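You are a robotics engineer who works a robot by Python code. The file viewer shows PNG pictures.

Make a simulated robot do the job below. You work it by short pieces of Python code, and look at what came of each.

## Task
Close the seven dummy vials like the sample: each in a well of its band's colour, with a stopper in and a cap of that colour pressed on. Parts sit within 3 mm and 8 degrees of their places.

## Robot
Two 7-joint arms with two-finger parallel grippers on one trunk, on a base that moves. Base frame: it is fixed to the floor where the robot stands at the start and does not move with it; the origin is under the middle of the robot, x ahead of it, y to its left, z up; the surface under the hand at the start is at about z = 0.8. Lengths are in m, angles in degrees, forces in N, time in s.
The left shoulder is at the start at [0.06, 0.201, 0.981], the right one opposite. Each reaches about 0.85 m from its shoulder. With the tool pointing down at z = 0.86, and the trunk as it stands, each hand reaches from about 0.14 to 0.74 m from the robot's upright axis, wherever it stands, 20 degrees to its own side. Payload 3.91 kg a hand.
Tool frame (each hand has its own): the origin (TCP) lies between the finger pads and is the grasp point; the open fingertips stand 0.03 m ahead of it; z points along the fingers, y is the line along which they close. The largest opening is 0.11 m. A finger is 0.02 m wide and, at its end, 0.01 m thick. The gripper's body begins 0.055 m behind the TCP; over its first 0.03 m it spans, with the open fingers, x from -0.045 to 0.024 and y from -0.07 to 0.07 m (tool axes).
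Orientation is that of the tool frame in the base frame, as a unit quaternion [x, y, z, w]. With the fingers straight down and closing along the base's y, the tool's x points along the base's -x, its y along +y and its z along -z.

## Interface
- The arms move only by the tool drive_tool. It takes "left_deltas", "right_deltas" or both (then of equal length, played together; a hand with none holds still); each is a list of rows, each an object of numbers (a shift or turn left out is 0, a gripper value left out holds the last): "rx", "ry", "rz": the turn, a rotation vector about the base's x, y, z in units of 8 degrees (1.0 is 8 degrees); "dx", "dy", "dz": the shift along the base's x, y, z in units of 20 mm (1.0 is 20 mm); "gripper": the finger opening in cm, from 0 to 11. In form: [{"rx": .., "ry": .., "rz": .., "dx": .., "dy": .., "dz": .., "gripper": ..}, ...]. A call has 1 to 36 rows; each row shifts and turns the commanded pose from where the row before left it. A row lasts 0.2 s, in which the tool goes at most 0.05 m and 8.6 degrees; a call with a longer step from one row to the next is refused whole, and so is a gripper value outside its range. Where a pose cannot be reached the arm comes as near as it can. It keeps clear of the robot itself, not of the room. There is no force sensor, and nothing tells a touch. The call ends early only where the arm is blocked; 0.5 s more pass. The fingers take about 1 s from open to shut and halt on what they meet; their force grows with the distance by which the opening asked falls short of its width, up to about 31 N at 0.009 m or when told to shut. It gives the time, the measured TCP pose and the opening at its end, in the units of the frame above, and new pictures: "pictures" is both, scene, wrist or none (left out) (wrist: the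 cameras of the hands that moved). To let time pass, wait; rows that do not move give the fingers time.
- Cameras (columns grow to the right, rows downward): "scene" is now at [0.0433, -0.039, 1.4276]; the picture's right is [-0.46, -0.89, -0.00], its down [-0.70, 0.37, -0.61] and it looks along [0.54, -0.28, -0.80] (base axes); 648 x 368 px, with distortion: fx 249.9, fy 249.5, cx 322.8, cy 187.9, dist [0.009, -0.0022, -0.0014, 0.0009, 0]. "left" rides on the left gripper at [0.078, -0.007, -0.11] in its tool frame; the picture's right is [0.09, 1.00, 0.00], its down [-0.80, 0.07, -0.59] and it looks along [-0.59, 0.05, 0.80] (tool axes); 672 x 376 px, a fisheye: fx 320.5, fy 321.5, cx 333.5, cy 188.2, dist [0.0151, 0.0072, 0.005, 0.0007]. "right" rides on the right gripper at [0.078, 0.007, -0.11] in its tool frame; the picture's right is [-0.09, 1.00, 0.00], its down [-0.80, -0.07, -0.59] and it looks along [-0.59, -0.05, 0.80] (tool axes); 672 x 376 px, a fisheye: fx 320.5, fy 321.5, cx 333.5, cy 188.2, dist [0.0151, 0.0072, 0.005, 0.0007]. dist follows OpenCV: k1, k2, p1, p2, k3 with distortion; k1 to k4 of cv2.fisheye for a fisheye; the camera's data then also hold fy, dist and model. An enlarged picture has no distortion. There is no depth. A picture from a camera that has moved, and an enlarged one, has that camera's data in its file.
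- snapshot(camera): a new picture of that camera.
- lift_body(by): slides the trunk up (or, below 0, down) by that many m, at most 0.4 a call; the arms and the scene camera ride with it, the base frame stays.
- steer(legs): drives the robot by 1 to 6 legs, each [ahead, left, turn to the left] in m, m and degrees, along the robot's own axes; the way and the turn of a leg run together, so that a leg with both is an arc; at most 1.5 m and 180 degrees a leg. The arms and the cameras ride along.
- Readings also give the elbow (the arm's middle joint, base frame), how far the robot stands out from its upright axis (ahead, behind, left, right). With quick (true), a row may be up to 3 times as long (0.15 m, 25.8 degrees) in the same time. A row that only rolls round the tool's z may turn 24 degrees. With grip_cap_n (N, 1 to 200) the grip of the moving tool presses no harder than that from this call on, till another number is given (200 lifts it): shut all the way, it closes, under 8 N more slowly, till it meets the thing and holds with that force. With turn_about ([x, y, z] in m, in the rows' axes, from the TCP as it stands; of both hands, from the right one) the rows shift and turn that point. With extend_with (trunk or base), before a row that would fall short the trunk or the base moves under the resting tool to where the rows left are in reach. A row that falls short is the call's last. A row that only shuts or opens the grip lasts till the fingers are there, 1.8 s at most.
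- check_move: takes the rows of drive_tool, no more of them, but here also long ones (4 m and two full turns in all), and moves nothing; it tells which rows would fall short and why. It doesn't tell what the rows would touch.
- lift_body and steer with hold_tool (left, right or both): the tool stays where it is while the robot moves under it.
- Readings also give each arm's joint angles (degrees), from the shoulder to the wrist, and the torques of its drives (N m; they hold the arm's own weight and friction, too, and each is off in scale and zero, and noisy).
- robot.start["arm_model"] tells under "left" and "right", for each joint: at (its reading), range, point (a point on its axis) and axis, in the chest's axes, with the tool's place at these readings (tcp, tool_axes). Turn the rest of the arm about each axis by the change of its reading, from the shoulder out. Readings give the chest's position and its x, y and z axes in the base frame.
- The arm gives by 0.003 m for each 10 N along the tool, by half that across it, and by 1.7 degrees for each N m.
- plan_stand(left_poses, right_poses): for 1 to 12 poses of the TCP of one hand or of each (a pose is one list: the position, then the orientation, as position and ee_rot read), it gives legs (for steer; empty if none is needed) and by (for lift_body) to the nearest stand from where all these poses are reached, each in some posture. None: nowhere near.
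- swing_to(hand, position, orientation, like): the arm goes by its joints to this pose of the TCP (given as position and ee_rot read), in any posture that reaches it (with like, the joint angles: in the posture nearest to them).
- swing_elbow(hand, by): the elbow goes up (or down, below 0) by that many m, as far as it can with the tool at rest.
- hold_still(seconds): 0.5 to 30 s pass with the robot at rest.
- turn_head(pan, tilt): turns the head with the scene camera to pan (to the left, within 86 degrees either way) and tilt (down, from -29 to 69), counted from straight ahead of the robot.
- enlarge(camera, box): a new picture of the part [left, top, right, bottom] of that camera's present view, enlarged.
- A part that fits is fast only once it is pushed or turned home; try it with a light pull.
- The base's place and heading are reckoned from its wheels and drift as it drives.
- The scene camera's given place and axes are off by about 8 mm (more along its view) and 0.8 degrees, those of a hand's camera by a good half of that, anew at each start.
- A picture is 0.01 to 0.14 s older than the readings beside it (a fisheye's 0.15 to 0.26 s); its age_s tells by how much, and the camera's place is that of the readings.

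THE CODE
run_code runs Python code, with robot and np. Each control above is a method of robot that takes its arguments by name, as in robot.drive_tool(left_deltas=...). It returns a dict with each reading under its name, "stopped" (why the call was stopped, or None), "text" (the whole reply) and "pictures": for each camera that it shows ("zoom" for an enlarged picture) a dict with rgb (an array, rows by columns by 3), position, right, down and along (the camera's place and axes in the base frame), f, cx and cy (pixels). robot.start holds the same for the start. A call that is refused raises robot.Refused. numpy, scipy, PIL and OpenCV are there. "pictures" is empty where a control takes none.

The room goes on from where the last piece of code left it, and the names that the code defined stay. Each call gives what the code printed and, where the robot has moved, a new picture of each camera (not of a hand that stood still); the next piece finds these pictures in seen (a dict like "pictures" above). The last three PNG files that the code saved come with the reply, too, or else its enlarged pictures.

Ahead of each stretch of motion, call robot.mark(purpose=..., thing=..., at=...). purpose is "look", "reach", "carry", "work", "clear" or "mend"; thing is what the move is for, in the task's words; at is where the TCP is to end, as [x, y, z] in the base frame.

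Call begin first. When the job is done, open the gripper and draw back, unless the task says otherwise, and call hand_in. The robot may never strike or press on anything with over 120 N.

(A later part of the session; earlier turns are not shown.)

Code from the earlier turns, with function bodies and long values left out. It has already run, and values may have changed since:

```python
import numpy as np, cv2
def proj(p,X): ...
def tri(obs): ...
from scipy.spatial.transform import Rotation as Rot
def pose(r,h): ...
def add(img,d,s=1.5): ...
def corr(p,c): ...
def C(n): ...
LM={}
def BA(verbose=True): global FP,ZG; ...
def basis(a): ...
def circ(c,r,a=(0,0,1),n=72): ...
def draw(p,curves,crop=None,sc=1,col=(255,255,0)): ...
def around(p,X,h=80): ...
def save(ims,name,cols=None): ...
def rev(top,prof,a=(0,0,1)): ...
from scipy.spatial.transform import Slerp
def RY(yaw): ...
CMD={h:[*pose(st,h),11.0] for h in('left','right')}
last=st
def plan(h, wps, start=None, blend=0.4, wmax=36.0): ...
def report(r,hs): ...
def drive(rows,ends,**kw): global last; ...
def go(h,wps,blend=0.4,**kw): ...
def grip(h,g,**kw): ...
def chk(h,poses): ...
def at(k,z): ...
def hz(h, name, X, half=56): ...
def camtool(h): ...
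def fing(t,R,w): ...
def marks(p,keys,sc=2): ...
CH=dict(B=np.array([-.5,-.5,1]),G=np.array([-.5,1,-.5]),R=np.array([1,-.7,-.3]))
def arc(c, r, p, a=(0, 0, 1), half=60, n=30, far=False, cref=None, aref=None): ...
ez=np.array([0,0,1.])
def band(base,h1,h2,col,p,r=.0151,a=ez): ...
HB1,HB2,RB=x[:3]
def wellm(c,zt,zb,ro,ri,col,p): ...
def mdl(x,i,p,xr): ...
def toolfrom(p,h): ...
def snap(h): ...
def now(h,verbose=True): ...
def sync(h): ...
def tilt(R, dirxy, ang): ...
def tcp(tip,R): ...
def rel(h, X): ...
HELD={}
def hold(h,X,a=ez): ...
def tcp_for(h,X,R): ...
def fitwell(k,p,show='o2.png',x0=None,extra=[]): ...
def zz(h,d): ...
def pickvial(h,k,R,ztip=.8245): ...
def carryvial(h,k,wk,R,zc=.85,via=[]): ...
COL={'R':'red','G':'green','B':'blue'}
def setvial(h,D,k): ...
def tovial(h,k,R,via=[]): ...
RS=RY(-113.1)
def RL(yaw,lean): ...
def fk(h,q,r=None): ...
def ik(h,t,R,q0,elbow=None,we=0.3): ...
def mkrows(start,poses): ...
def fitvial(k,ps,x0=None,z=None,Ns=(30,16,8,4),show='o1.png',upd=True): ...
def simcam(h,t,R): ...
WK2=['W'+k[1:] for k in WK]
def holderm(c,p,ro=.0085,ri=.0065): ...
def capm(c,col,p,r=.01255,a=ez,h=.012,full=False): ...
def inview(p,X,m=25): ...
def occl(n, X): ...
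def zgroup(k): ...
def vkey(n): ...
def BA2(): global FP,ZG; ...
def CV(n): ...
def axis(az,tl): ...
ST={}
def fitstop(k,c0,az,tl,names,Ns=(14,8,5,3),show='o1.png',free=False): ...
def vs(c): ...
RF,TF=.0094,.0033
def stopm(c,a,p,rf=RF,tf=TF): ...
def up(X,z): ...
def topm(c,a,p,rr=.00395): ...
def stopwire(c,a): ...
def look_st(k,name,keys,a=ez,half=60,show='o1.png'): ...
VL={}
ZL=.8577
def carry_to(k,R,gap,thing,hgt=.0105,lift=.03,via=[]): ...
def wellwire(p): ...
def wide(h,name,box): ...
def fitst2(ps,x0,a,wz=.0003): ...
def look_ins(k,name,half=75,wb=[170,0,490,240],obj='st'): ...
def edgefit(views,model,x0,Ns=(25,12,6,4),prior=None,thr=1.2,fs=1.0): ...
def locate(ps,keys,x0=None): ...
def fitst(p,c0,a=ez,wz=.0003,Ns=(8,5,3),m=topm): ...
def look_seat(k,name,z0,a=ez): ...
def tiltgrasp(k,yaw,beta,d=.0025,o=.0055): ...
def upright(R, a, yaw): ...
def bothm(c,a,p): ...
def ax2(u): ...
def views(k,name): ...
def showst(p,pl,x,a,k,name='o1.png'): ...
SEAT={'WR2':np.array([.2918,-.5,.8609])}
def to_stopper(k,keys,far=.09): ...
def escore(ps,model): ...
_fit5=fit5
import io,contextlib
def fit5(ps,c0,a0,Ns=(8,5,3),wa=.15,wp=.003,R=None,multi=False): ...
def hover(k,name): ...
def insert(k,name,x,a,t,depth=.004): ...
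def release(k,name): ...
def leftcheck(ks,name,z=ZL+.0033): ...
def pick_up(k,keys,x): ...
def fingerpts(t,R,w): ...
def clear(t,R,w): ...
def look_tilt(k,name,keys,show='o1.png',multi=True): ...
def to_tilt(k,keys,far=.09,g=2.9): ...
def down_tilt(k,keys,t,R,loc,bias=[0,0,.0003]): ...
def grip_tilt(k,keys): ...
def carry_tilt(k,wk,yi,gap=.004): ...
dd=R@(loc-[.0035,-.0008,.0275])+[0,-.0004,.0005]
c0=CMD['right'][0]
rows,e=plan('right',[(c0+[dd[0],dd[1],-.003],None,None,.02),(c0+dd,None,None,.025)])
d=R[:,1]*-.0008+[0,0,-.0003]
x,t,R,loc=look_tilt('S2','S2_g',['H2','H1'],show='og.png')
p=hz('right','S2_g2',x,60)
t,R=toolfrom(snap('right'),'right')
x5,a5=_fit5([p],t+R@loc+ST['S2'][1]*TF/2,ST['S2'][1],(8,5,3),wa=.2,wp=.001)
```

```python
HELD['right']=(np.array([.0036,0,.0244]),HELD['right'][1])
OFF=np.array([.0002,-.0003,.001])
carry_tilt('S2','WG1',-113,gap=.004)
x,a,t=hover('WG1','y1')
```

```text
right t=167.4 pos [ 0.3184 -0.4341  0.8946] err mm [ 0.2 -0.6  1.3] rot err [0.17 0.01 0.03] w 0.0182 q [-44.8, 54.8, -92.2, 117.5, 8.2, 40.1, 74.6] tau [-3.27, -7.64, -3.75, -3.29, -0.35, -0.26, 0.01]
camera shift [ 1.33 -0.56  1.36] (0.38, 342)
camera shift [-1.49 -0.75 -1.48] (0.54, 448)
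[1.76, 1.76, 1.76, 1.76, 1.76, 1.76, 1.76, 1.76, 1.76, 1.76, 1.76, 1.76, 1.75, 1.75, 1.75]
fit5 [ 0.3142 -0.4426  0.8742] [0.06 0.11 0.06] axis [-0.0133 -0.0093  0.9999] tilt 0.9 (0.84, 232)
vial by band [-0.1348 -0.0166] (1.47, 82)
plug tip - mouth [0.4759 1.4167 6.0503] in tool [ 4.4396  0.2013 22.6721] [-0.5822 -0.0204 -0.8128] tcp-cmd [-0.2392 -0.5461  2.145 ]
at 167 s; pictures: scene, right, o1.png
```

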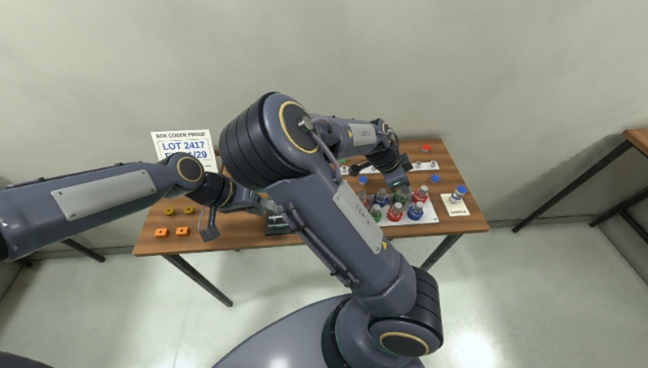

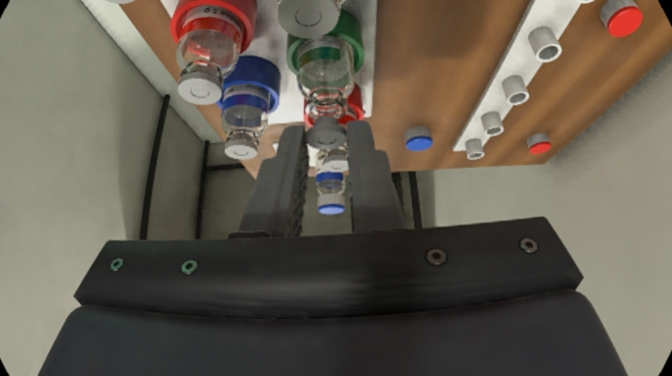

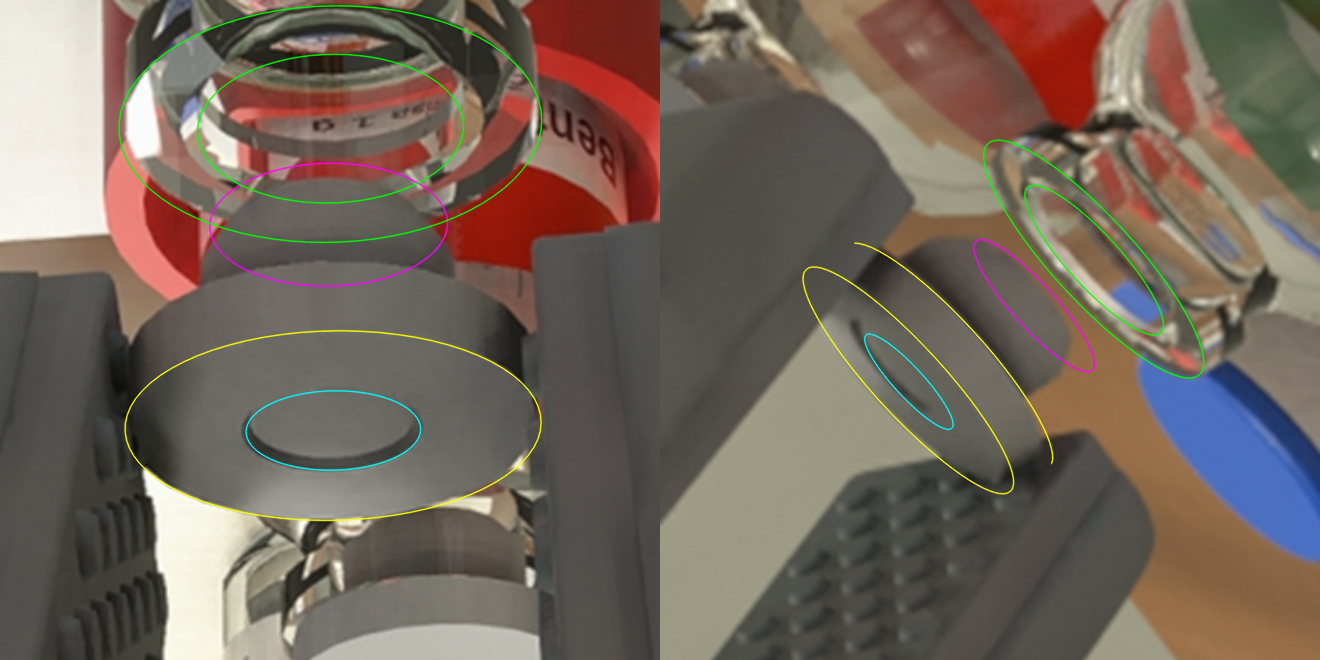

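```python
def stored(k,name):
    with contextlib.redirect_stdout(io.StringIO()):
        (p,pw),sh=locate([C(name),C(name+'w')],[k]+[j for j in WK2 if j!=k]);(plw,pl),_=locate([C(name+'Lw'),C(name+'L')],WK2)
    return p,pl
def sizem(x,p):
    c,a=x[:3],ax2(x[3:5]);o=[]
    P,rad=arc(c,x[5],p,a,half=178,n=60);o.append((P,P-rad*.001,None))
    P,rad=arc(c,x[6],p,a,half=178,n=40);o.append((P,P-rad*.001,None))
    P,rad=arc(c-a*TF,x[5],p,a,half=60,n=24);o.append((P,P+a*.001,None));return o
for k,n,c in(('WR1','w3',SEAT['WR1']),('WB1','x3',SEAT['WB1']),('WG2','v3',SEAT['WG2']),('WR1','w1',[.3596,-.335,.8712]),('WB1','x1',[.3362,-.389,.8735]),('WR3','t1',[.2775,-.3949,.8747]),('WG1','y1',[.3137,-.444,.8734])):
    ps=stored(k,n);xx,q=edgefit(list(ps),lambda x,i,p,xr:sizem(x,p),[*c,0,0,.00945,.004],(5,3),thr=.6);print(n,xx[:3],xx[3:5],xx[5:]*1000,q)
ps_=hz('scene','y1S',up(VL['WG1'],.865),45)
save(draw(ps_,stopwire(x,a)+wellwire(ps_),sc=2),'o1.png')
```

```text
w3 [ 0.3602 -0.3341  0.8607] [-0.0002  0.0064] [9.4444 4.1719] (0.33, 247)
x3 [ 0.3372 -0.3881  0.8608] [0.0056 0.004 ] [9.4507 4.1646] (0.26, 244)
v3 [ 0.3004 -0.3402  0.8608] [-0.0015  0.0038] [9.4655 4.1753] (0.28, 246)
w1 [ 0.3597 -0.3351  0.8712] [0.0059 0.0102] [9.4318 4.1535] (0.31, 247)
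x1 [ 0.3361 -0.3889  0.8735] [0.0066 0.0045] [9.3993 4.1356] (0.23, 237)
t1 [ 0.2775 -0.3949  0.8748] [-0.0079  0.0088] [9.3727 4.1501] (0.22, 240)
y1 [ 0.3142 -0.4425  0.8742] [-0.0049 -0.0061] [9.273  4.1067] (0.62, 238)
at 167 s; pictures: o1.png
```

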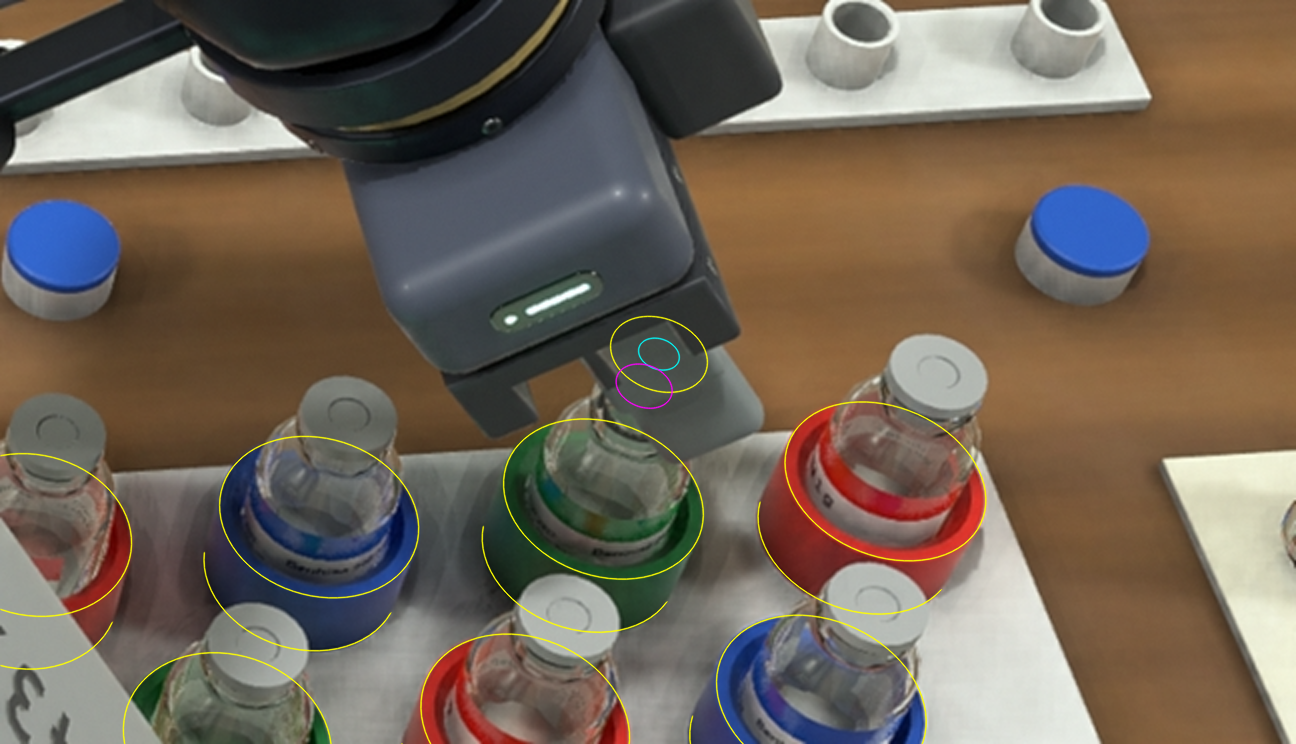

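```python
RF=.00943
def topm(c,a,p,rr=.004155):
    P,rad=arc(c,RF,p,a,half=178,n=60);o=[(P,P-rad*.001,None)]
    P,rad=arc(c,rr,p,a,half=178,n=40);o.append((P,P-rad*.001,None))
    return o
p,pl,t,R=views('WG1','y1')
x,a=_fit5([p,pl],t+R@np.array([.0034,.0001,.0246]),R@HELD['right'][1],(5,3),wa=.05,wp=.0005)
HELD['right']=(R.T@(x-t),R.T@a);print(HELD['right'][0]*1000,(x-a*.0105-VL['WG1'])*1000)
showst(p,pl,x,a,'WG1')
tip=insert('WG1','y2',x,a,t,depth=.0009)
```

```text
camera shift [ 1.33 -0.55  1.37] (0.37, 341)
camera shift [-1.49 -0.75 -1.47] (0.55, 450)
fit5 [ 0.3141 -0.4428  0.8741] [0.69 1.49 0.8 ] axis [-0.0108 -0.0148  0.9998] tilt 1.0 (0.72, 236)
[ 4.2885  0.1412 23.0082] [0.2712 1.2107 5.8639]
right t=168.6 pos [ 0.3184 -0.4338  0.8886] err mm [0.5 0.9 1.7] rot err [0.15 0.04 0.09] w 0.0182 q [-44.0, 55.1, -91.3, 117.7, 8.6, 39.1, 74.7] tau [-2.78, -7.08, -3.14, -3.08, -0.13, -0.07, 0.09]
camera shift [-0.14  0.34  0.5 ] (0.38, 319)
camera shift [-1.51 -0.83 -1.54] (0.59, 455)
fit5 [ 0.313  -0.4448  0.8665] [-0.6  -1.14 -0.76] axis [-0.0029 -0.0068  1.    ] tilt 0.4 (0.28, 242)
plug tip - mouth [-0.833  -0.8417 -1.6714] tcp-cmd [-0.4558 -0.139   1.7255]
at 169 s; pictures: scene, right, o1.png, o2.png
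```

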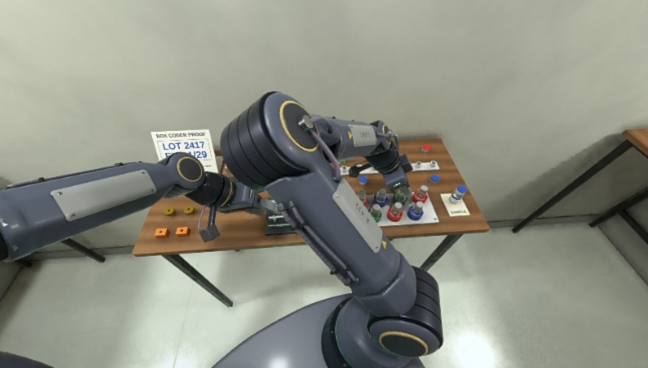

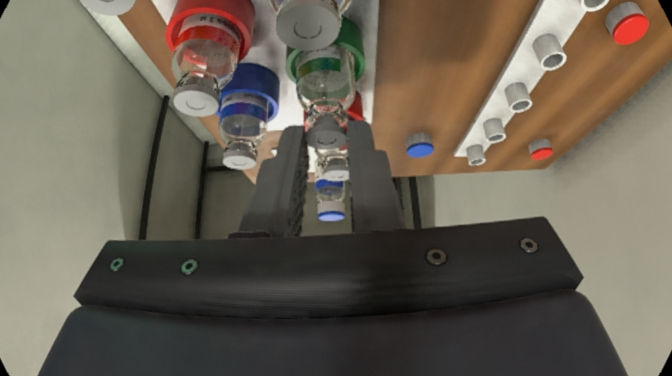

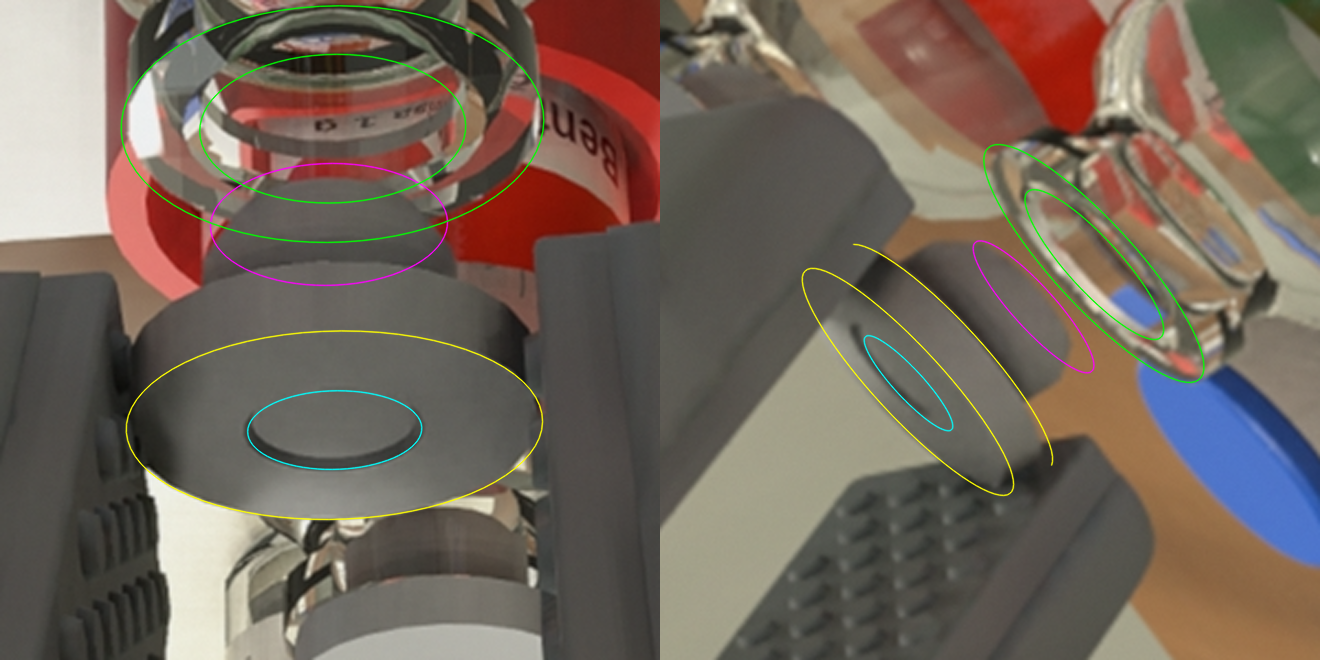

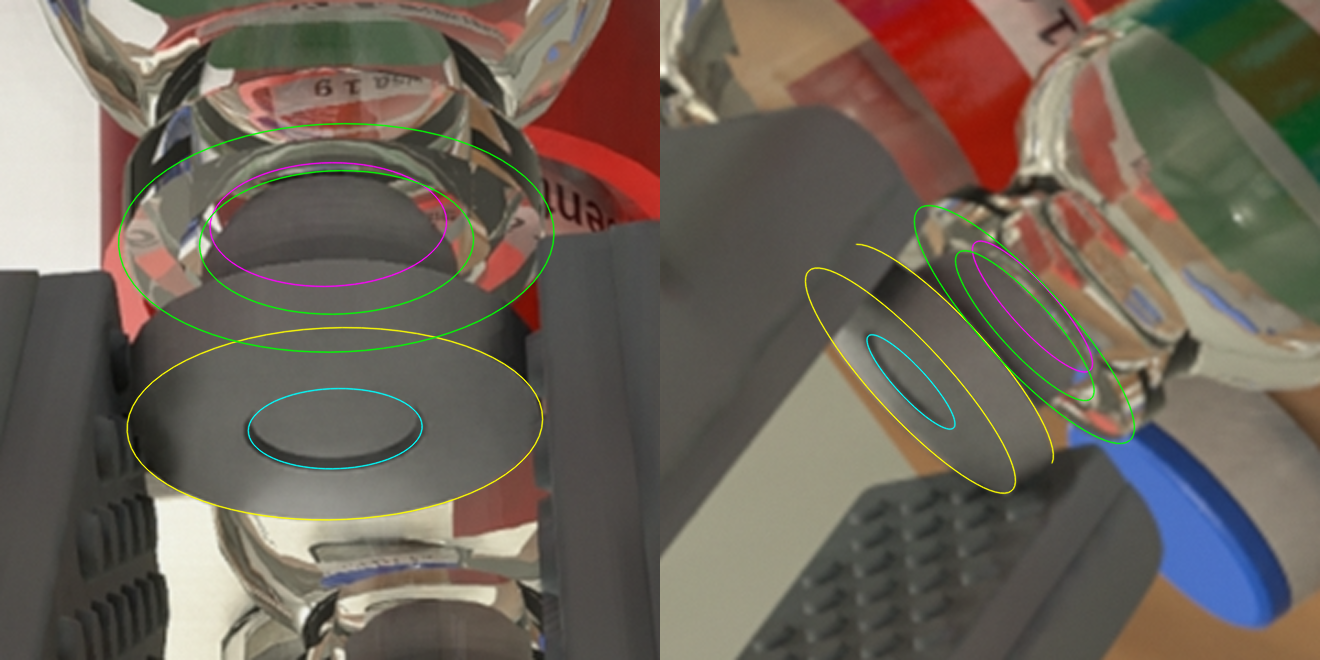

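```python
HELD['right']=(np.array([.0035,.0001,.0244]),HELD['right'][1])
d=np.array([.0007,.0009,.0009])
drive({'right':[dict(dx=d[0]/.02,dy=d[1]/.02,dz=d[2]/.02),{},{}]},{'right':[CMD['right'][0]+d,CMD['right'][1],0.]})
p,pl,t,R=views('WG1','y3')
x,a=_fit5([p,pl],t+R@HELD['right'][0],R@HELD['right'][1],(5,3),wa=.05,wp=.0005)
print((x-a*.0105-VL['WG1'])*1000,R.T@(x-t)*1000,(t-CMD['right'][0])*1000);showst(p,pl,x,a,'WG1')
```

```text
right t=169.2 pos [ 0.3185 -0.4334  0.8889] err mm [-0.1  0.4  1.1] rot err [0.15 0.04 0.09] w 0.0182 q [-44.1, 55.1, -91.4, 117.7, 8.6, 39.3, 74.7] tau [-3.16, -7.84, -3.79, -3.45, -0.37, -0.2, 0.03]
camera shift [0.32 0.47 0.29] (0.35, 315)
camera shift [-1.56 -0.76 -1.6 ] (0.56, 458)
fit5 [ 0.3134 -0.4446  0.8664] [-0.17 -0.22 -0.3 ] axis [ 0.0003 -0.0062  1.    ] tilt 0.4 (0.31, 232)
[-0.5366 -0.6718 -1.8081] [ 3.4542  0.0337 24.7958] [-0.6466 -0.5187  0.9384]
at 169 s; pictures: scene, o1.png
```

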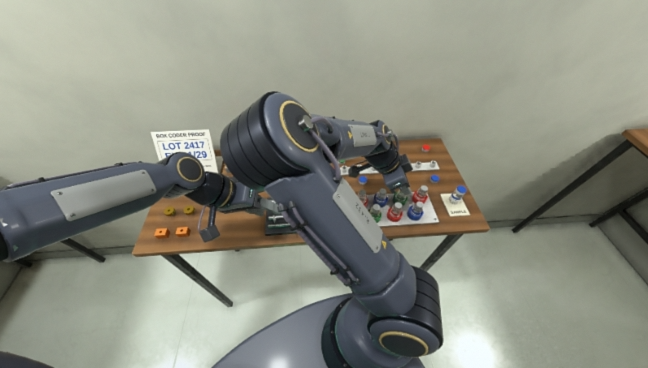

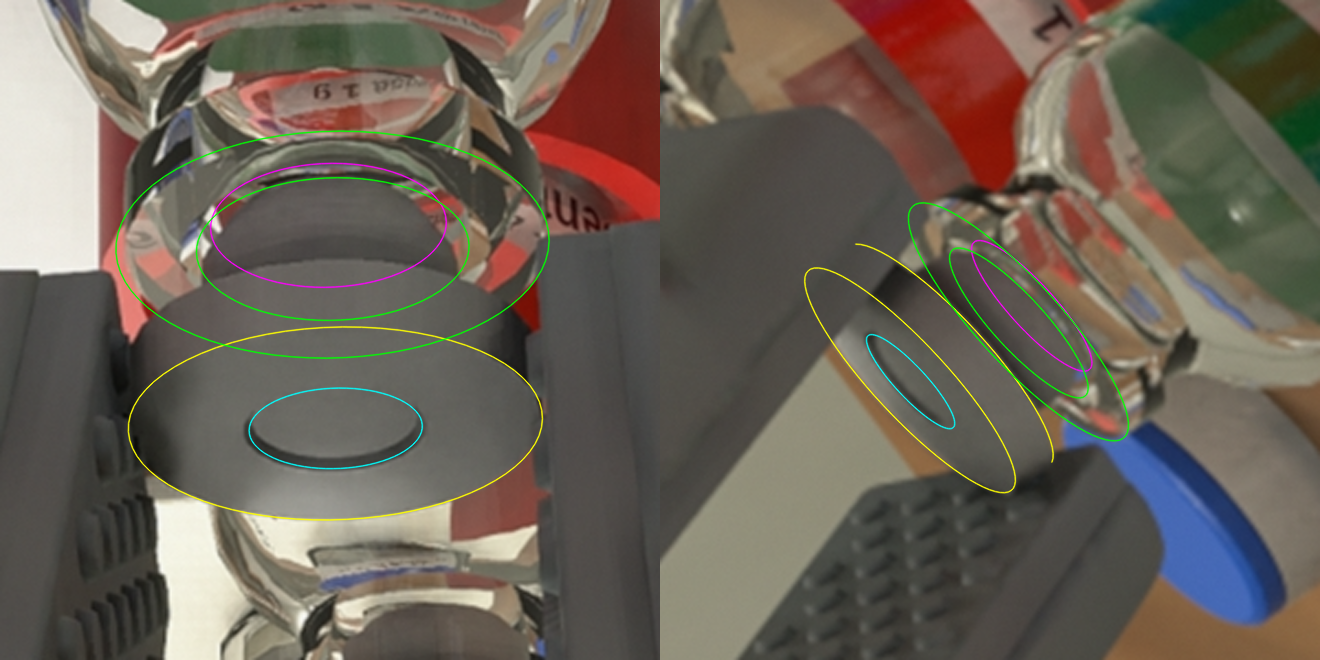

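```python
robot.mark(purpose='clear',thing='stopper',at=CMD['right'][0].tolist())
drive({'right':[dict(dz=.025,gripper=2.9),dict(gripper=2.9),{}]},{'right':[CMD['right'][0]+[0,0,.0005],CMD['right'][1],2.9]})
p,pl,t,R=views('WG1','y4');x,a=_fit5([p,pl],up(VL['WG1'],ZL+.0032),ez,(12,6,3),wa=.05,wp=.001)
print((x-VL['WG1'])*1000);showst(p,pl,x,a,'WG1');SEAT['WG1']=x
```

```text
right t=170.4 pos [ 0.3184 -0.4338  0.8905] err mm [-0.2 -0.   2.2] rot err [-0.01 -0.37  0.06] w 0.0291 q [-44.4, 55.1, -91.6, 118.0, 8.7, 38.9, 74.8] tau [-3.33, -7.36, -3.83, -3.46, -0.37, -0.2, 0.04]
camera shift [ 0.89  0.73 -0.44] (0.39, 330)
camera shift [-1.64 -0.73 -1.43] (0.56, 459)
fit5 [ 0.3141 -0.4439  0.861 ] [0.14 0.03 0.13] axis [-0.0013  0.0033  1.    ] tilt 0.2 (0.23, 241)
[0.1439 0.0315 3.334 ]
at 170 s; pictures: scene, right, o1.png
```

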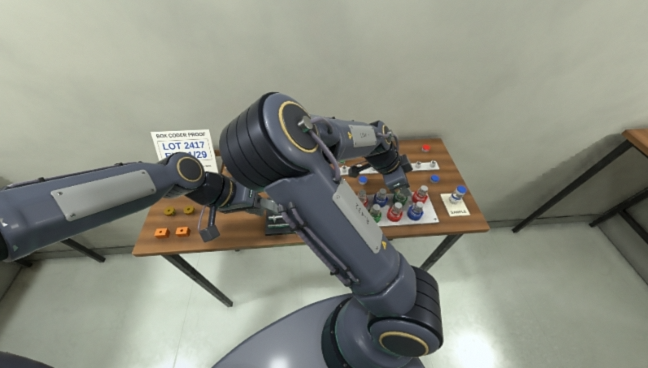

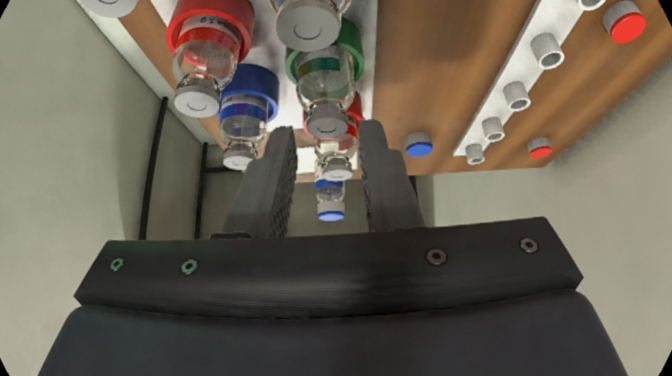

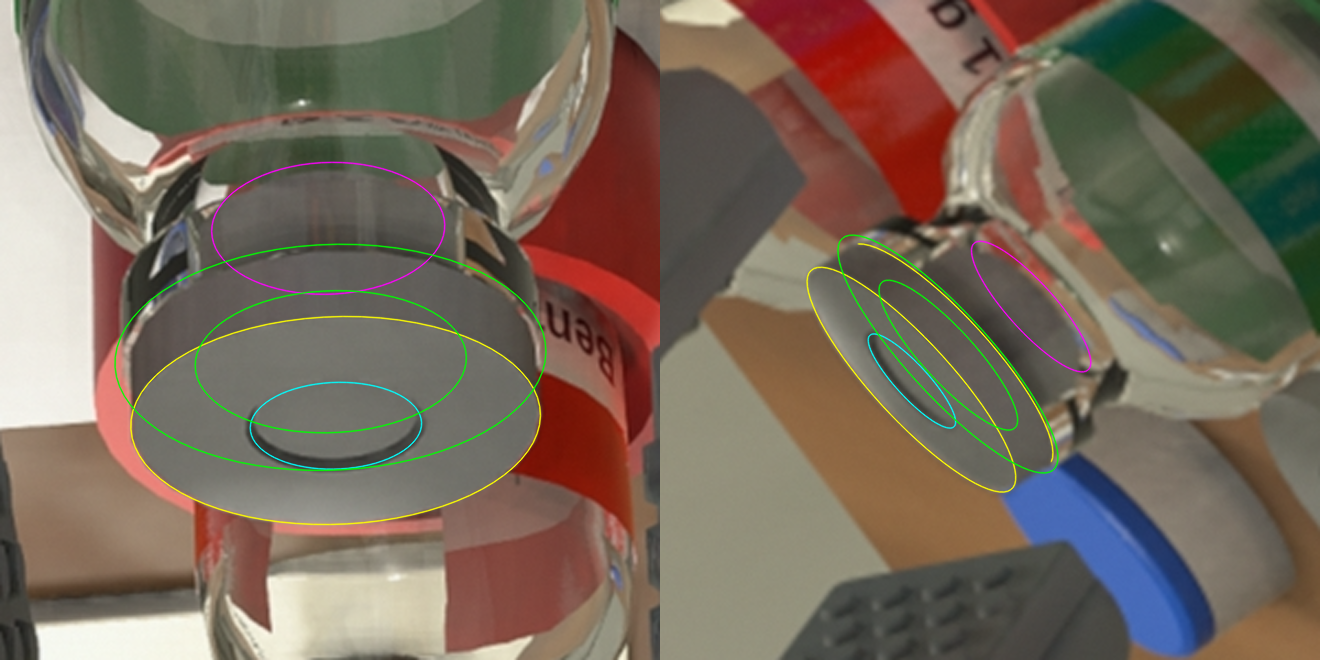

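```python
def capm2(c,col,p,r=.01255,hc=.0022,h=.012,a=ez,bot=True):
    o=[]
    P,rad=arc(c-a*.0005,r,p,a,half=80,far=True);o.append((P,P-rad*.001,CH[col]))
    P,rad=arc(c-a*hc,r,p,a,half=75);o.append((P,P+a*.001,CH[col]))
    if bot: P,rad=arc(c-a*h,r,p,a,half=70);o.append((P,P+a*.001,None))
    return o
S0,e=tri([(CV('j1'),243,450),(CV('c'),401,130),(CV('m3'),117,305)]);print(S0,e)
ns=['j1','f1','c2','k3','m3','c','h1'];ps=[CV(n) for n in ns]
def m(x,i,p,xr):
    sh=x[7+3*i:10+3*i];c=x[:3]+sh
    return capm2(c,'B',p,x[3],x[4],x[5])+band(c-[0,0,x[6]],HB1,HB2,'B',p,RB)
x0=np.array([*S0,.01255,.0022,.012,.059]+[0]*3*len(ns))
xs,q=edgefit(ps,m,x0,(20,12,6,3),prior=lambda x:x[7:]/.0007,thr=1.5);print(xs[:7]*1000,q)
ims=[]
for i,p in enumerate(ps):
    h=p['f']*.04/((xs[:3]-p['position'])@p['along']);ims.append(draw(p,[c[0] for c in m(xs,i,p,xs)],around(p,xs[:3]-[0,0,.022],h),170/h))
save(ims,'o1.png',4)
for k,ns in(('cG1',['s3','a4','r4','d4','S1_hw','S1_dw']),('cB2',['r8','s2','k3','c3']),('cR1',['s1','c4','r2','d4'])):
    ps=[CV(n) for n in ns];m2=lambda x,i,p,xr:capm2(x[:3]+x[6+3*i:9+3*i],k[1],p,x[3],x[4],x[5])
    xx,q=edgefit(ps,m2,[*LM[k],.01255,.0022,.012]+[0]*3*len(ns),(14,6,3),prior=lambda x:x[6:]/.0005,thr=1.);print(k,xx[:6]*1000,q)
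```

```text
[ 0.2389 -0.5913  0.8608] [0.5, 0.1, 0.4]
[ 239.8269 -591.2691  861.3998   12.3659    3.344    13.1705   59.296 ] (0.25, 995)
cG1 [ 539.1737 -372.9588  811.4889   12.401     3.1625   13.0787] (0.23, 519)
cB2 [ 329.7456 -599.1633  811.7475   12.4021    3.2769   13.2147] (0.18, 355)
cR1 [ 507.3418 -327.4777  811.7434   12.2951    3.4711   13.2913] (0.24, 347)
at 170 s; pictures: o1.png
```

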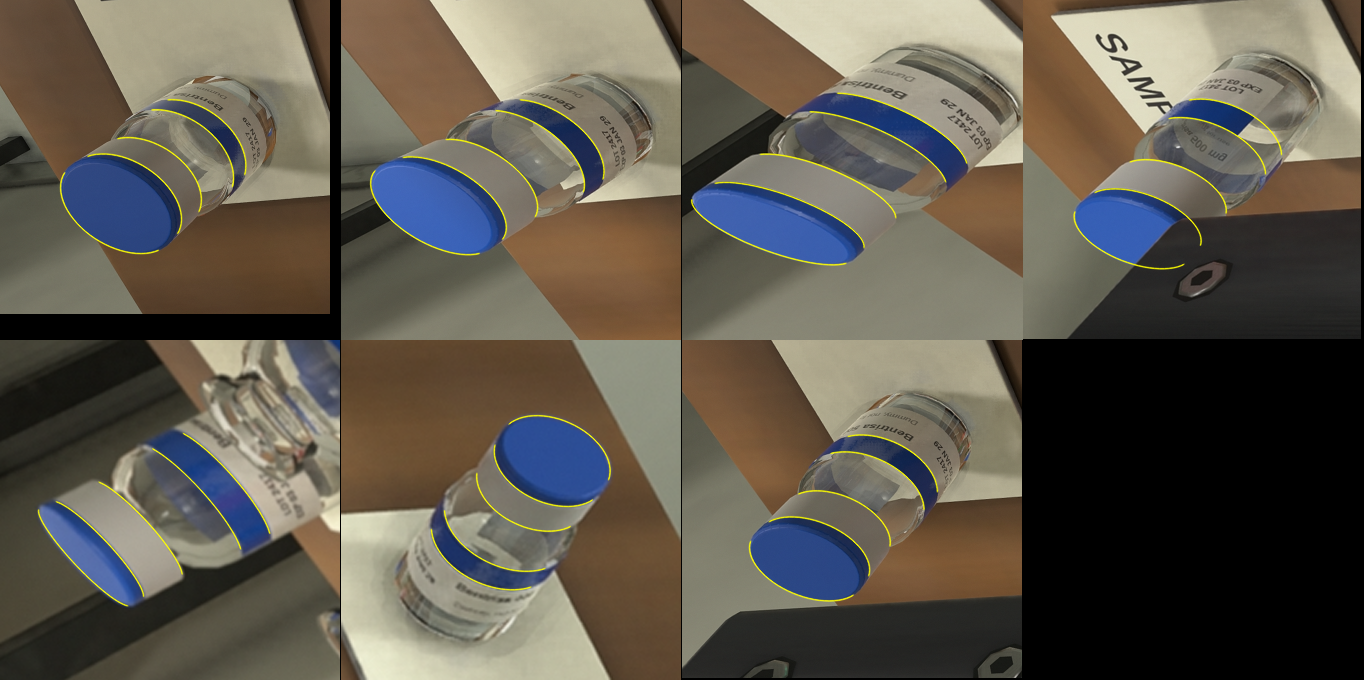

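```python
RC,HC,HCAP,ZCAP,ZHOME=.01237,.0033,.0132,.8116,.8642
def capmod(c,col,p,a=ez): return capm2(c,col,p,RC,HC,HCAP,a)
def capwire(c,a,p): return [circ(c-a*.0005,RC,a),arc(c-a*HC,RC,p,a,half=85)[0],arc(c-a*HCAP,RC,p,a,half=85)[0]]
def look_cap(k,name,wz=.0005,show='o1.png',z=ZCAP):
    p=hz('right',name,up(LM[k],.806),60);t,R=toolfrom(snap('right'),'right')
    c=up(LM[k],z)
    x,q=edgefit([p],lambda x,i,p,xr:capmod(x,k[1],p)[:2],c,(26,12,6),prior=lambda x:(x[2:]-z)/wz*3,thr=2)
    x,q=edgefit([p],lambda x,i,p,xr:capmod(x,k[1],p),x,(5,3),prior=lambda x:(x[2:]-z)/wz,thr=1)
    loc=R.T@(x-t);print(k,x,((x-c)*1000).round(1),q,'in tool',loc*1000)
    save(draw(p,capwire(x,ez,p)+fing(t,R,last['right_width'])),show);return x,t,R,loc
def to_cap(k,R1,far=.05,g=3.4,via=[]):
    c0=CMD['right'][0];Rc=CMD['right'][1];e=up(LM[k],ZCAP+.044)-OFF
    robot.mark(purpose='reach',thing=COL[k[1]]+' cap',at=up(LM[k],ZCAP+.0215).tolist())
    dd=e-c0;dd[2]=0;L=np.linalg.norm(dd);dd/=L;sl=Slerp([0,1],Rot.from_matrix([Rc,R1]))
    go('right',[(up(c0,max(c0[2]+.02,.911)),None,None,.09),(up(c0+dd*far,.915),sl(min(far/L*1.1,.9)).as_matrix(),g,.17)]+via+[(e+[0,0,.024],R1,g,.17),(e,R1,None,.07)])
    return look_cap(k,k+'_h')
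OFF=np.array([.0002,-.0003,.0003])
x,t,R,loc=to_cap('cB1',RS,far=.075)
```

```text
right t=172.9 pos [ 0.431  -0.3892  0.8567] err mm [-1.   0.7  1.4] rot err [-0.13 -0.22  0.  ] w 0.034 q [-24.1, 41.2, -68.1, 99.1, 27.0, 52.7, 64.8] tau [-4.03, -9.74, -2.17, -4.21, 0.09, -0.11, 0.02]
cB1 [ 0.4321 -0.3892  0.8101] [-0.1  1.  -1.5] (0.28, 90) in tool [ 0.7467  0.2453 45.7421]
at 173 s; pictures: scene, right, o1.png
```

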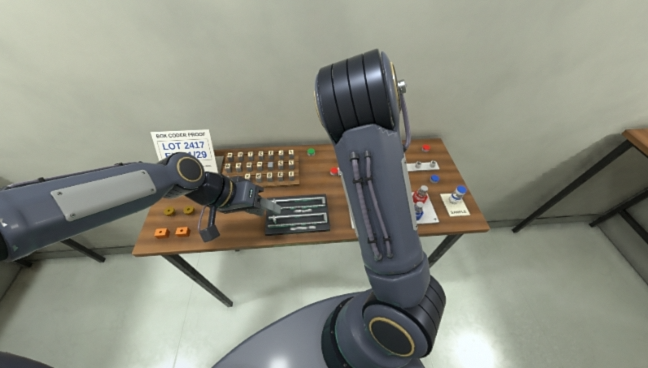

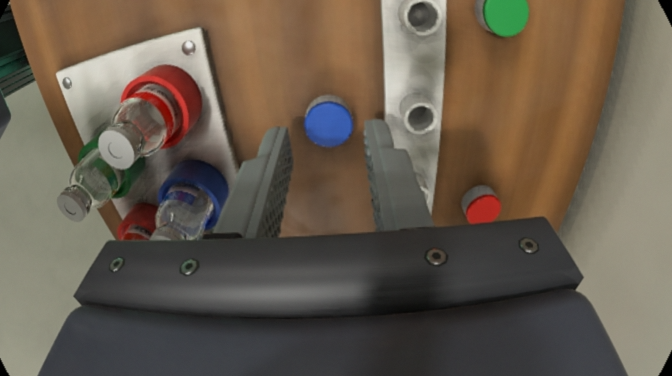

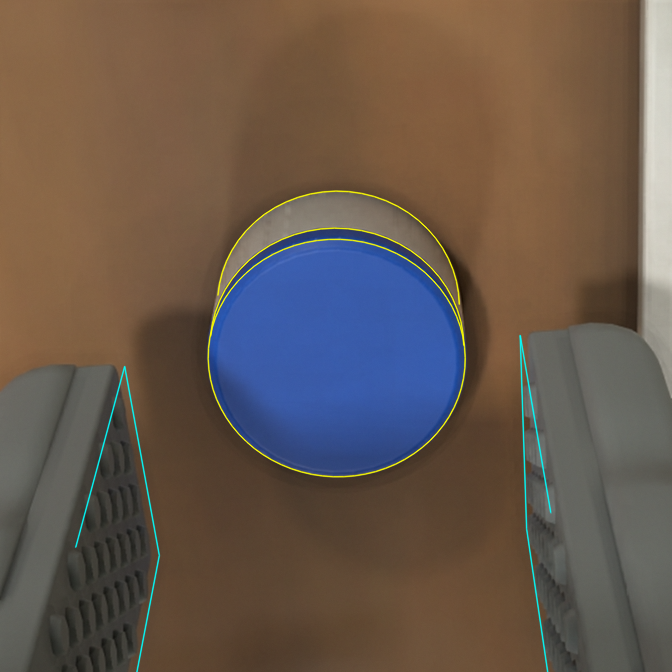

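```python
def pick_cap(k,x,ztcp=.8332):
    v=rel('right',x);go('right',[(up(v,ztcp),None,None,.05)]);grip('right',0,grip_cap_n=30)
    x,t,R,loc=look_cap(k,k+'_g',show='og.png');HELD['right']=(loc.copy(),R.T@ez)
    assert .0225<last['right_width']<.026
def fitcap(ps,c0,a0,col,Ns=(8,5,3),wp=.001,wa=.03):
    x0=np.array([*c0,a0[0]/a0[2],a0[1]/a0[2]])
    x,q=edgefit(ps,lambda x,i,p,xr: capmod(x[:3],col,p,ax2(x[3:])),x0,Ns,prior=lambda x:np.concatenate([(x[:3]-x0[:3])/wp,(x[3:]-x0[3:])/wa]),thr=1)
    a=ax2(x[3:]);print('cap',x[:3],((x[:3]-c0)*1000).round(2),'tilt',np.degrees(np.arccos(a[2])).round(1),a[:2],q);return x[:3],a
def fitband(k,ps,free=False,Ns=(12,6,3)):
    x0=up(VL[k],.8049)
    v,q=edgefit(ps,lambda x,i,p,xr: band(x,HB1,HB2,k[1],p,RB),x0,Ns,thr=4,prior=lambda x:(x-x0)/[.001,.001,.003 if free else .00005])
    print('vial by band',((v-x0)*1000).round(2),q);return v,q
def showcap(p,pl,x,a,k,v=None,name='o1.png'):
    v=up(VL[k],.8049) if v is None else v
    f=lambda p:capwire(x,a,p)+[(circ(v+[0,0,.0561],RF),(0,255,0))]+[(c[0],(255,0,255)) for c in band(v,HB1,HB2,k[1],p,RB)]
    save([draw(p,f(p)),draw(pl,f(pl),around(pl,x-a*.015,200),1.68)],name)
def cap_hover(k,name):
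    p,pl,t,R=views(k,name)
    x,a=fitcap([p,pl],t+R@HELD['right'][0],R@HELD['right'][1],k[1],Ns=(14,8,4,3));HELD['right']=(R.T@(x-t),R.T@a)
    v,q=fitband(k,[p,pl])
    s,qs=edgefit([pl],lambda x,i,p,xr:bothm(up(x,.8609),ez,p),SEAT[k][:2],(8,4),thr=1,prior=lambda x:(x-SEAT[k][:2])/.001)
    print('cap bottom - stopper top',(x-a*HCAP-up(VL[k],.861))*1000,'seat-VL',(SEAT[k]-VL[k])[:2]*1000,'in tool',HELD['right'][0]*1000,'tcp-cmd',(t-CMD['right'][0])*1000)
    showcap(p,pl,x,a,k,v);return x,a,t,v,q
def carry_cap(k,R2,gap=.003,frac=.4,via=[]):
    c0=CMD['right'][0];R1=CMD['right'][1];e=tcp_for('right',up(VL[k],.861+HCAP+gap)-OFF,R2)
    robot.mark(purpose='carry',thing=COL[k[1]]+' cap',at=(e-[0,0,gap+.01]).tolist())
    sl=Slerp([0,1],Rot.from_matrix([R1,R2]));mid=up(c0+(e-c0)*frac,e[2]+.013)
    go('right',[(c0+[0,0,.03],None,None,.1),(mid,sl(frac).as_matrix(),None,.16)]+via+[(e+[0,0,.012],R2,None,.16),(e,R2,None,.05)])
pick_cap('cB1',x)
OFF=np.array([.0002,-.0003,.001])
carry_cap('WB1',RS,frac=.35)
x,a,t,v,q=cap_hover('WB1','A1')
```

```text
right t=174.2 pos [ 0.4307 -0.3903  0.8331] err mm [-1.9 -0.9 -0.1] rot err [-0.13 -0.22  0.  ] w 0.034 q [-21.3, 43.0, -65.3, 100.1, 28.8, 49.5, 63.3] tau [-4.01, -10.18, -2.19, -3.99, 0.1, -0.1, 0.0]
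right t=175.0 pos [ 0.431  -0.3904  0.8335] err mm [-1.6 -1.   0.3] rot err [-0.03 -0.16  0.  ] w 0.0241 q [-21.3, 43.0, -65.4, 100.0, 28.8, 49.6, 63.4] tau [-4.06, -10.35, -2.23, -4.33, 0.04, 0.0, 0.03]
cB1 [ 0.4309 -0.3904  0.8127] [-1.3 -0.2  1.1] (0.37, 89) in tool [ 0.9516 -0.0519 20.6884]
right t=177.1 pos [ 0.3363 -0.3901  0.8984] err mm [-0.5 -0.7  1.5] rot err [-0.03 -0.16  0.  ] w 0.024 q [-42.8, 27.3, -87.0, 114.0, 15.7, 51.3, 64.1] tau [-1.91, -2.74, -0.94, -4.43, 0.14, -0.08, 0.0]
camera shift [-0.76  0.63  2.65] (0.31, 481)
camera shift [-1.72 -0.66 -1.45] (0.47, 513)
cap [ 0.3364 -0.3893  0.88  ] [0.28 0.35 0.88] tilt 0.5 [-0.0006  0.0085] (0.35, 165)
vial by band [0.19 0.38 0.26] (0.39, 117)
cap bottom - stopper top [-0.9454 -0.6696  5.7976] seat-VL [-0.0562  0.645 ] in tool [ 1.378   0.0678 19.8095] tcp-cmd [-1.026  -1.1891  2.9191]
at 177 s; pictures: scene, right, og.png, o1.png
```

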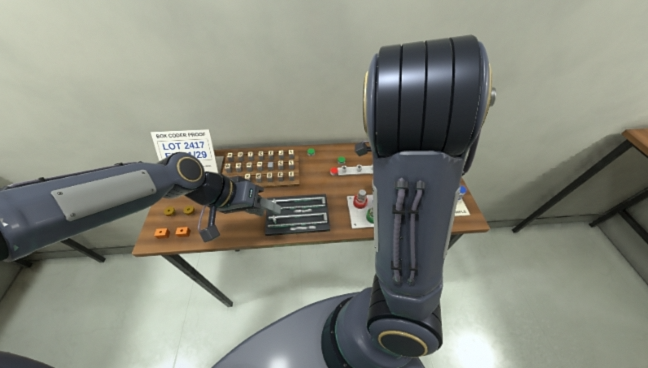

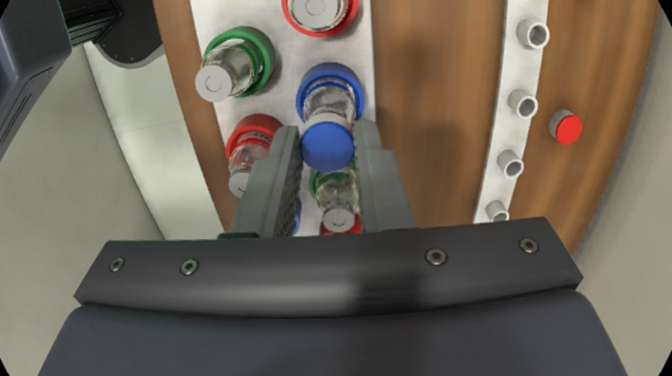

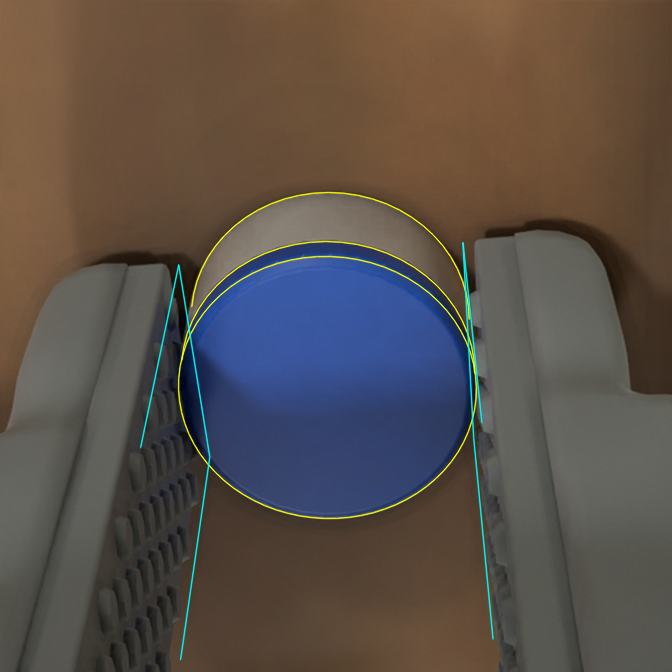

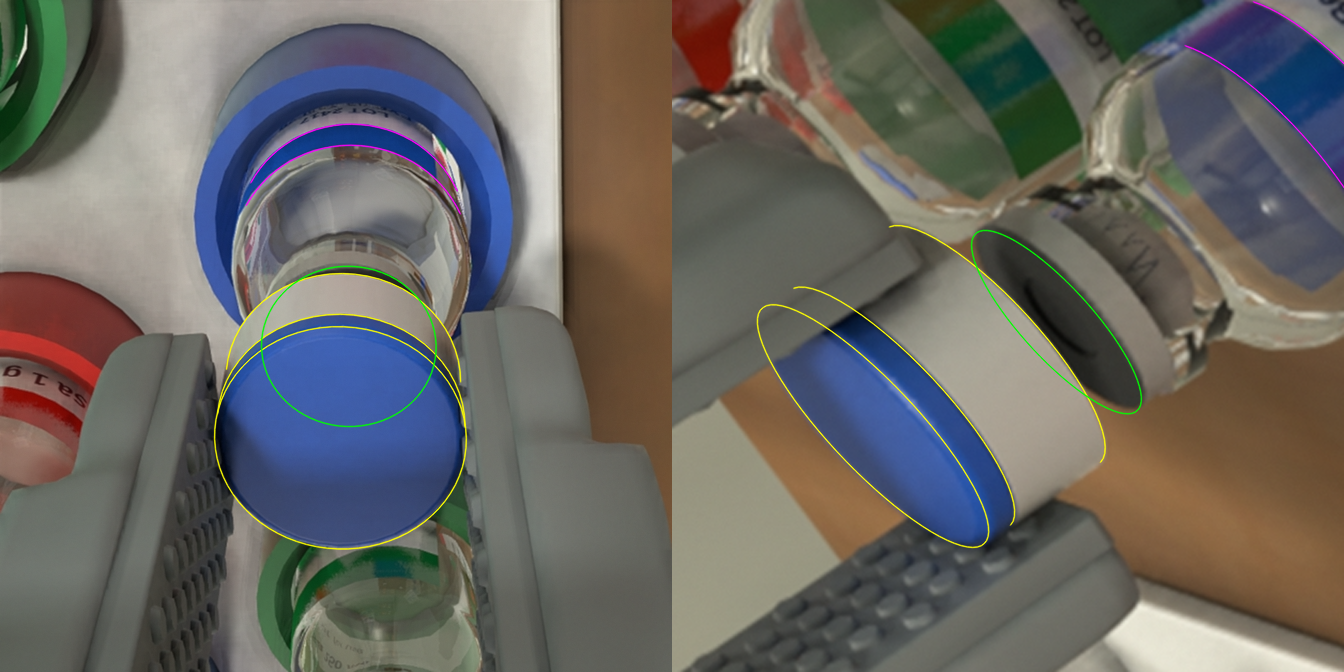

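```python
def cap_state(k,name,held=True,z=None):
    p,pl,t,R=views(k,name)
    c0=t+R@HELD['right'][0] if z is None else up(VL[k],z)
    x,a=fitcap([p,pl],c0,ez,k[1],Ns=(16,8,4,3),wp=.002)
    v,q=fitband(k,[p,pl],free=True,Ns=(20,10,5,3))
    print('cap top above home mm',round((x[2]-ZHOME)*1000,2),'rel. to vial',round((x[2]-v[2])*1000-59.3,2),'off axis',((x-v)[:2]*1000).round(2),'in tool',(R.T@(x-t)*1000).round(2),'tcp-cmd',((t-CMD['right'][0])*1000).round(2))
    showcap(p,pl,x,a,k,v);return x,a,t,v
VL['WB1'][:2]=v[:2]
d=VL['WB1']-(x-a*HCAP);c0=CMD['right'][0]+[d[0],d[1],0]
robot.mark(purpose='work',thing='blue cap',at=(c0+[0,0,-.0155]).tolist())
tau0=np.array(last['right_joint torques'])
go('right',[(c0+[0,0,-.003],None,None,.02),(c0+[0,0,-.015],None,None,.015)])
x,a,t,v=cap_state('WB1','A2')
```

```text
right t=178.7 pos [ 0.3378 -0.3881  0.8857] err mm [-0.1  0.2  3.8] rot err [-0.03 -0.16  0.  ] w 0.024 q [-39.5, 28.2, -83.7, 114.8, 17.1, 49.0, 63.4] tau [-1.39, -2.62, -0.38, -2.59, 0.15, -0.01, 0.08]
camera shift [-0.54 -0.59 -0.67] (0.32, 447)
camera shift [-1.4  -0.94 -1.46] (0.48, 490)
cap [ 0.3375 -0.3883  0.8643] [-0.23 -0.5  -1.23] tilt 0.5 [0.0016 0.0093] (0.45, 164)
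vial by band [-0.01  0.06  0.34] (0.42, 114)
cap top above home mm 0.1 rel. to vial -0.24 off axis [0.04 0.  ] in tool [ 0.82  0.05 21.04] tcp-cmd [-0.78 -0.73  3.45]
at 179 s; pictures: scene, right, o1.png
```

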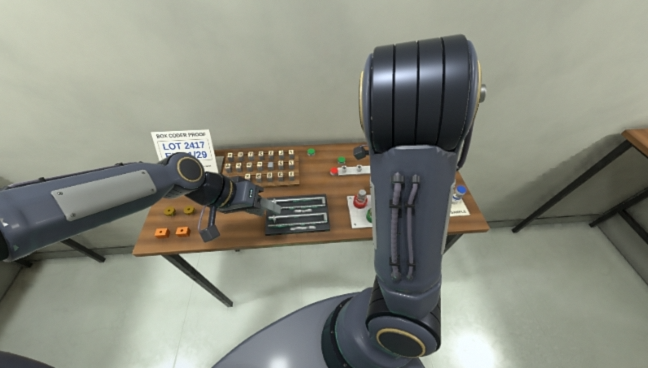

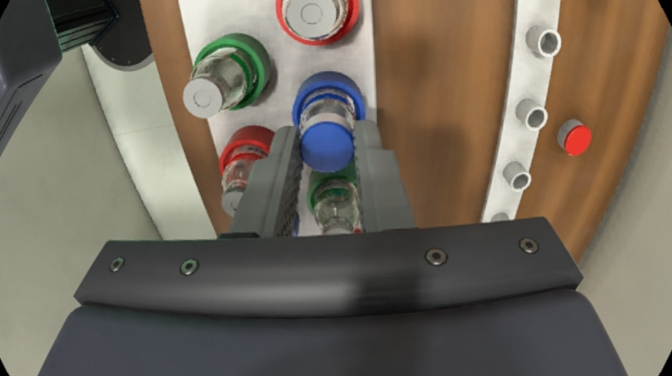

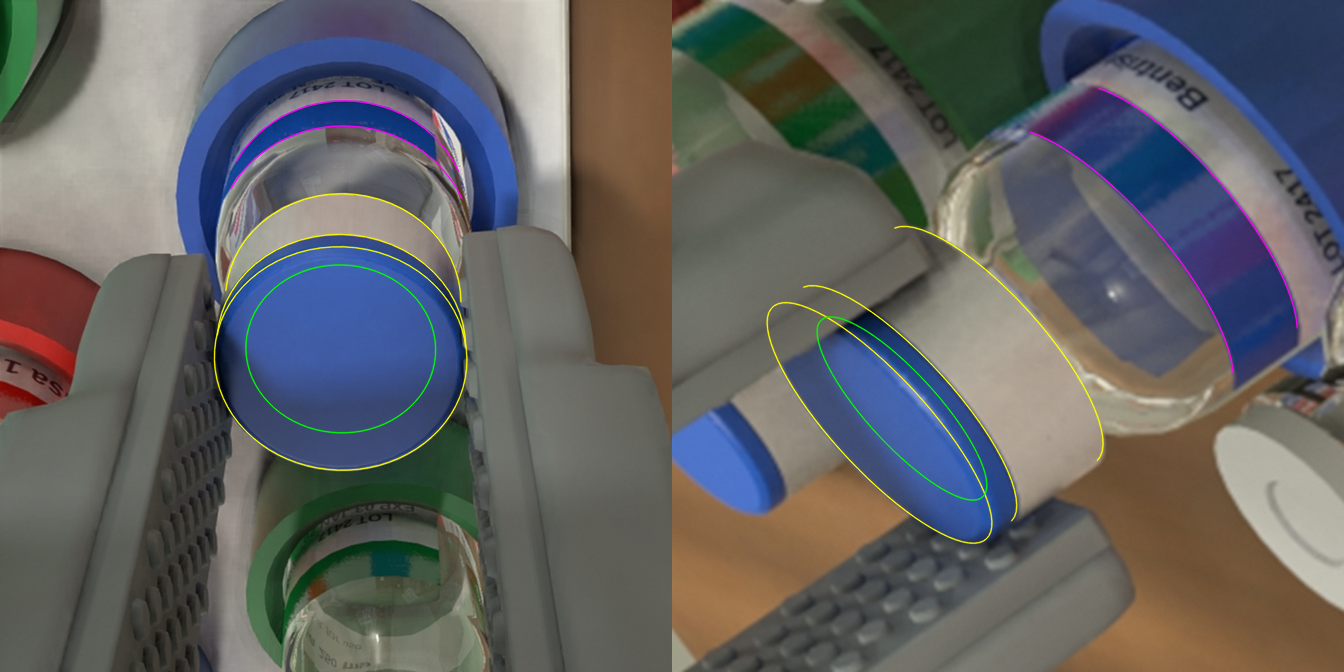

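```python
def force(r=None,tau0=None):
    q=np.array(last['right_joint angles']);t0,R0_,_=fk('right',q);J=[]
    for i in range(7):
        dq=q.copy();dq[i]+=.01;J.append((fk('right',dq)[0]-t0)/np.radians(.01))
    return np.linalg.lstsq(np.array(J),np.array(last['right_joint torques'])-tau0,rcond=None)[0].round(1)
print(force(tau0=tau0))
zc=CMD['right'][0].copy()
rows,e=plan('right',[(zc+[0,0,-.007],None,None,.015)]);drive({'right':rows+[{}]},{'right':e})
print('force by hand',force(tau0=tau0))
x,a,t,v=cap_state('WB1','A3')
```

```text
[-0.7  0.9 -5.8]
right t=179.9 pos [ 0.3373 -0.3888  0.8834] err mm [-0.6 -0.5  8.5] rot err [-0.22 -0.29  0.1 ] w 0.0243 q [-38.4, 28.4, -82.6, 114.9, 17.5, 48.3, 62.9] tau [-0.19, -2.7, -0.01, 0.04, 0.16, -0.37, 0.06]
force by hand [ -2.    0.7 -14.3]
camera shift [ 0.19 -0.04  0.45] (0.32, 425)
camera shift [ 0.33 -0.09 -0.02] (0.47, 495)
cap [ 0.3383 -0.3882  0.8645] [-0.23 -0.5   1.61] tilt 0.8 [0.0092 0.0096] (0.31, 158)
vial by band [0.5  0.12 0.16] (0.4, 112)
cap top above home mm 0.26 rel. to vial 0.11 off axis [0.23 0.07] in tool [ 0.83  0.06 18.2 ] tcp-cmd [-0.08 -0.59  7.78]
at 180 s; pictures: scene, right, o1.png
```

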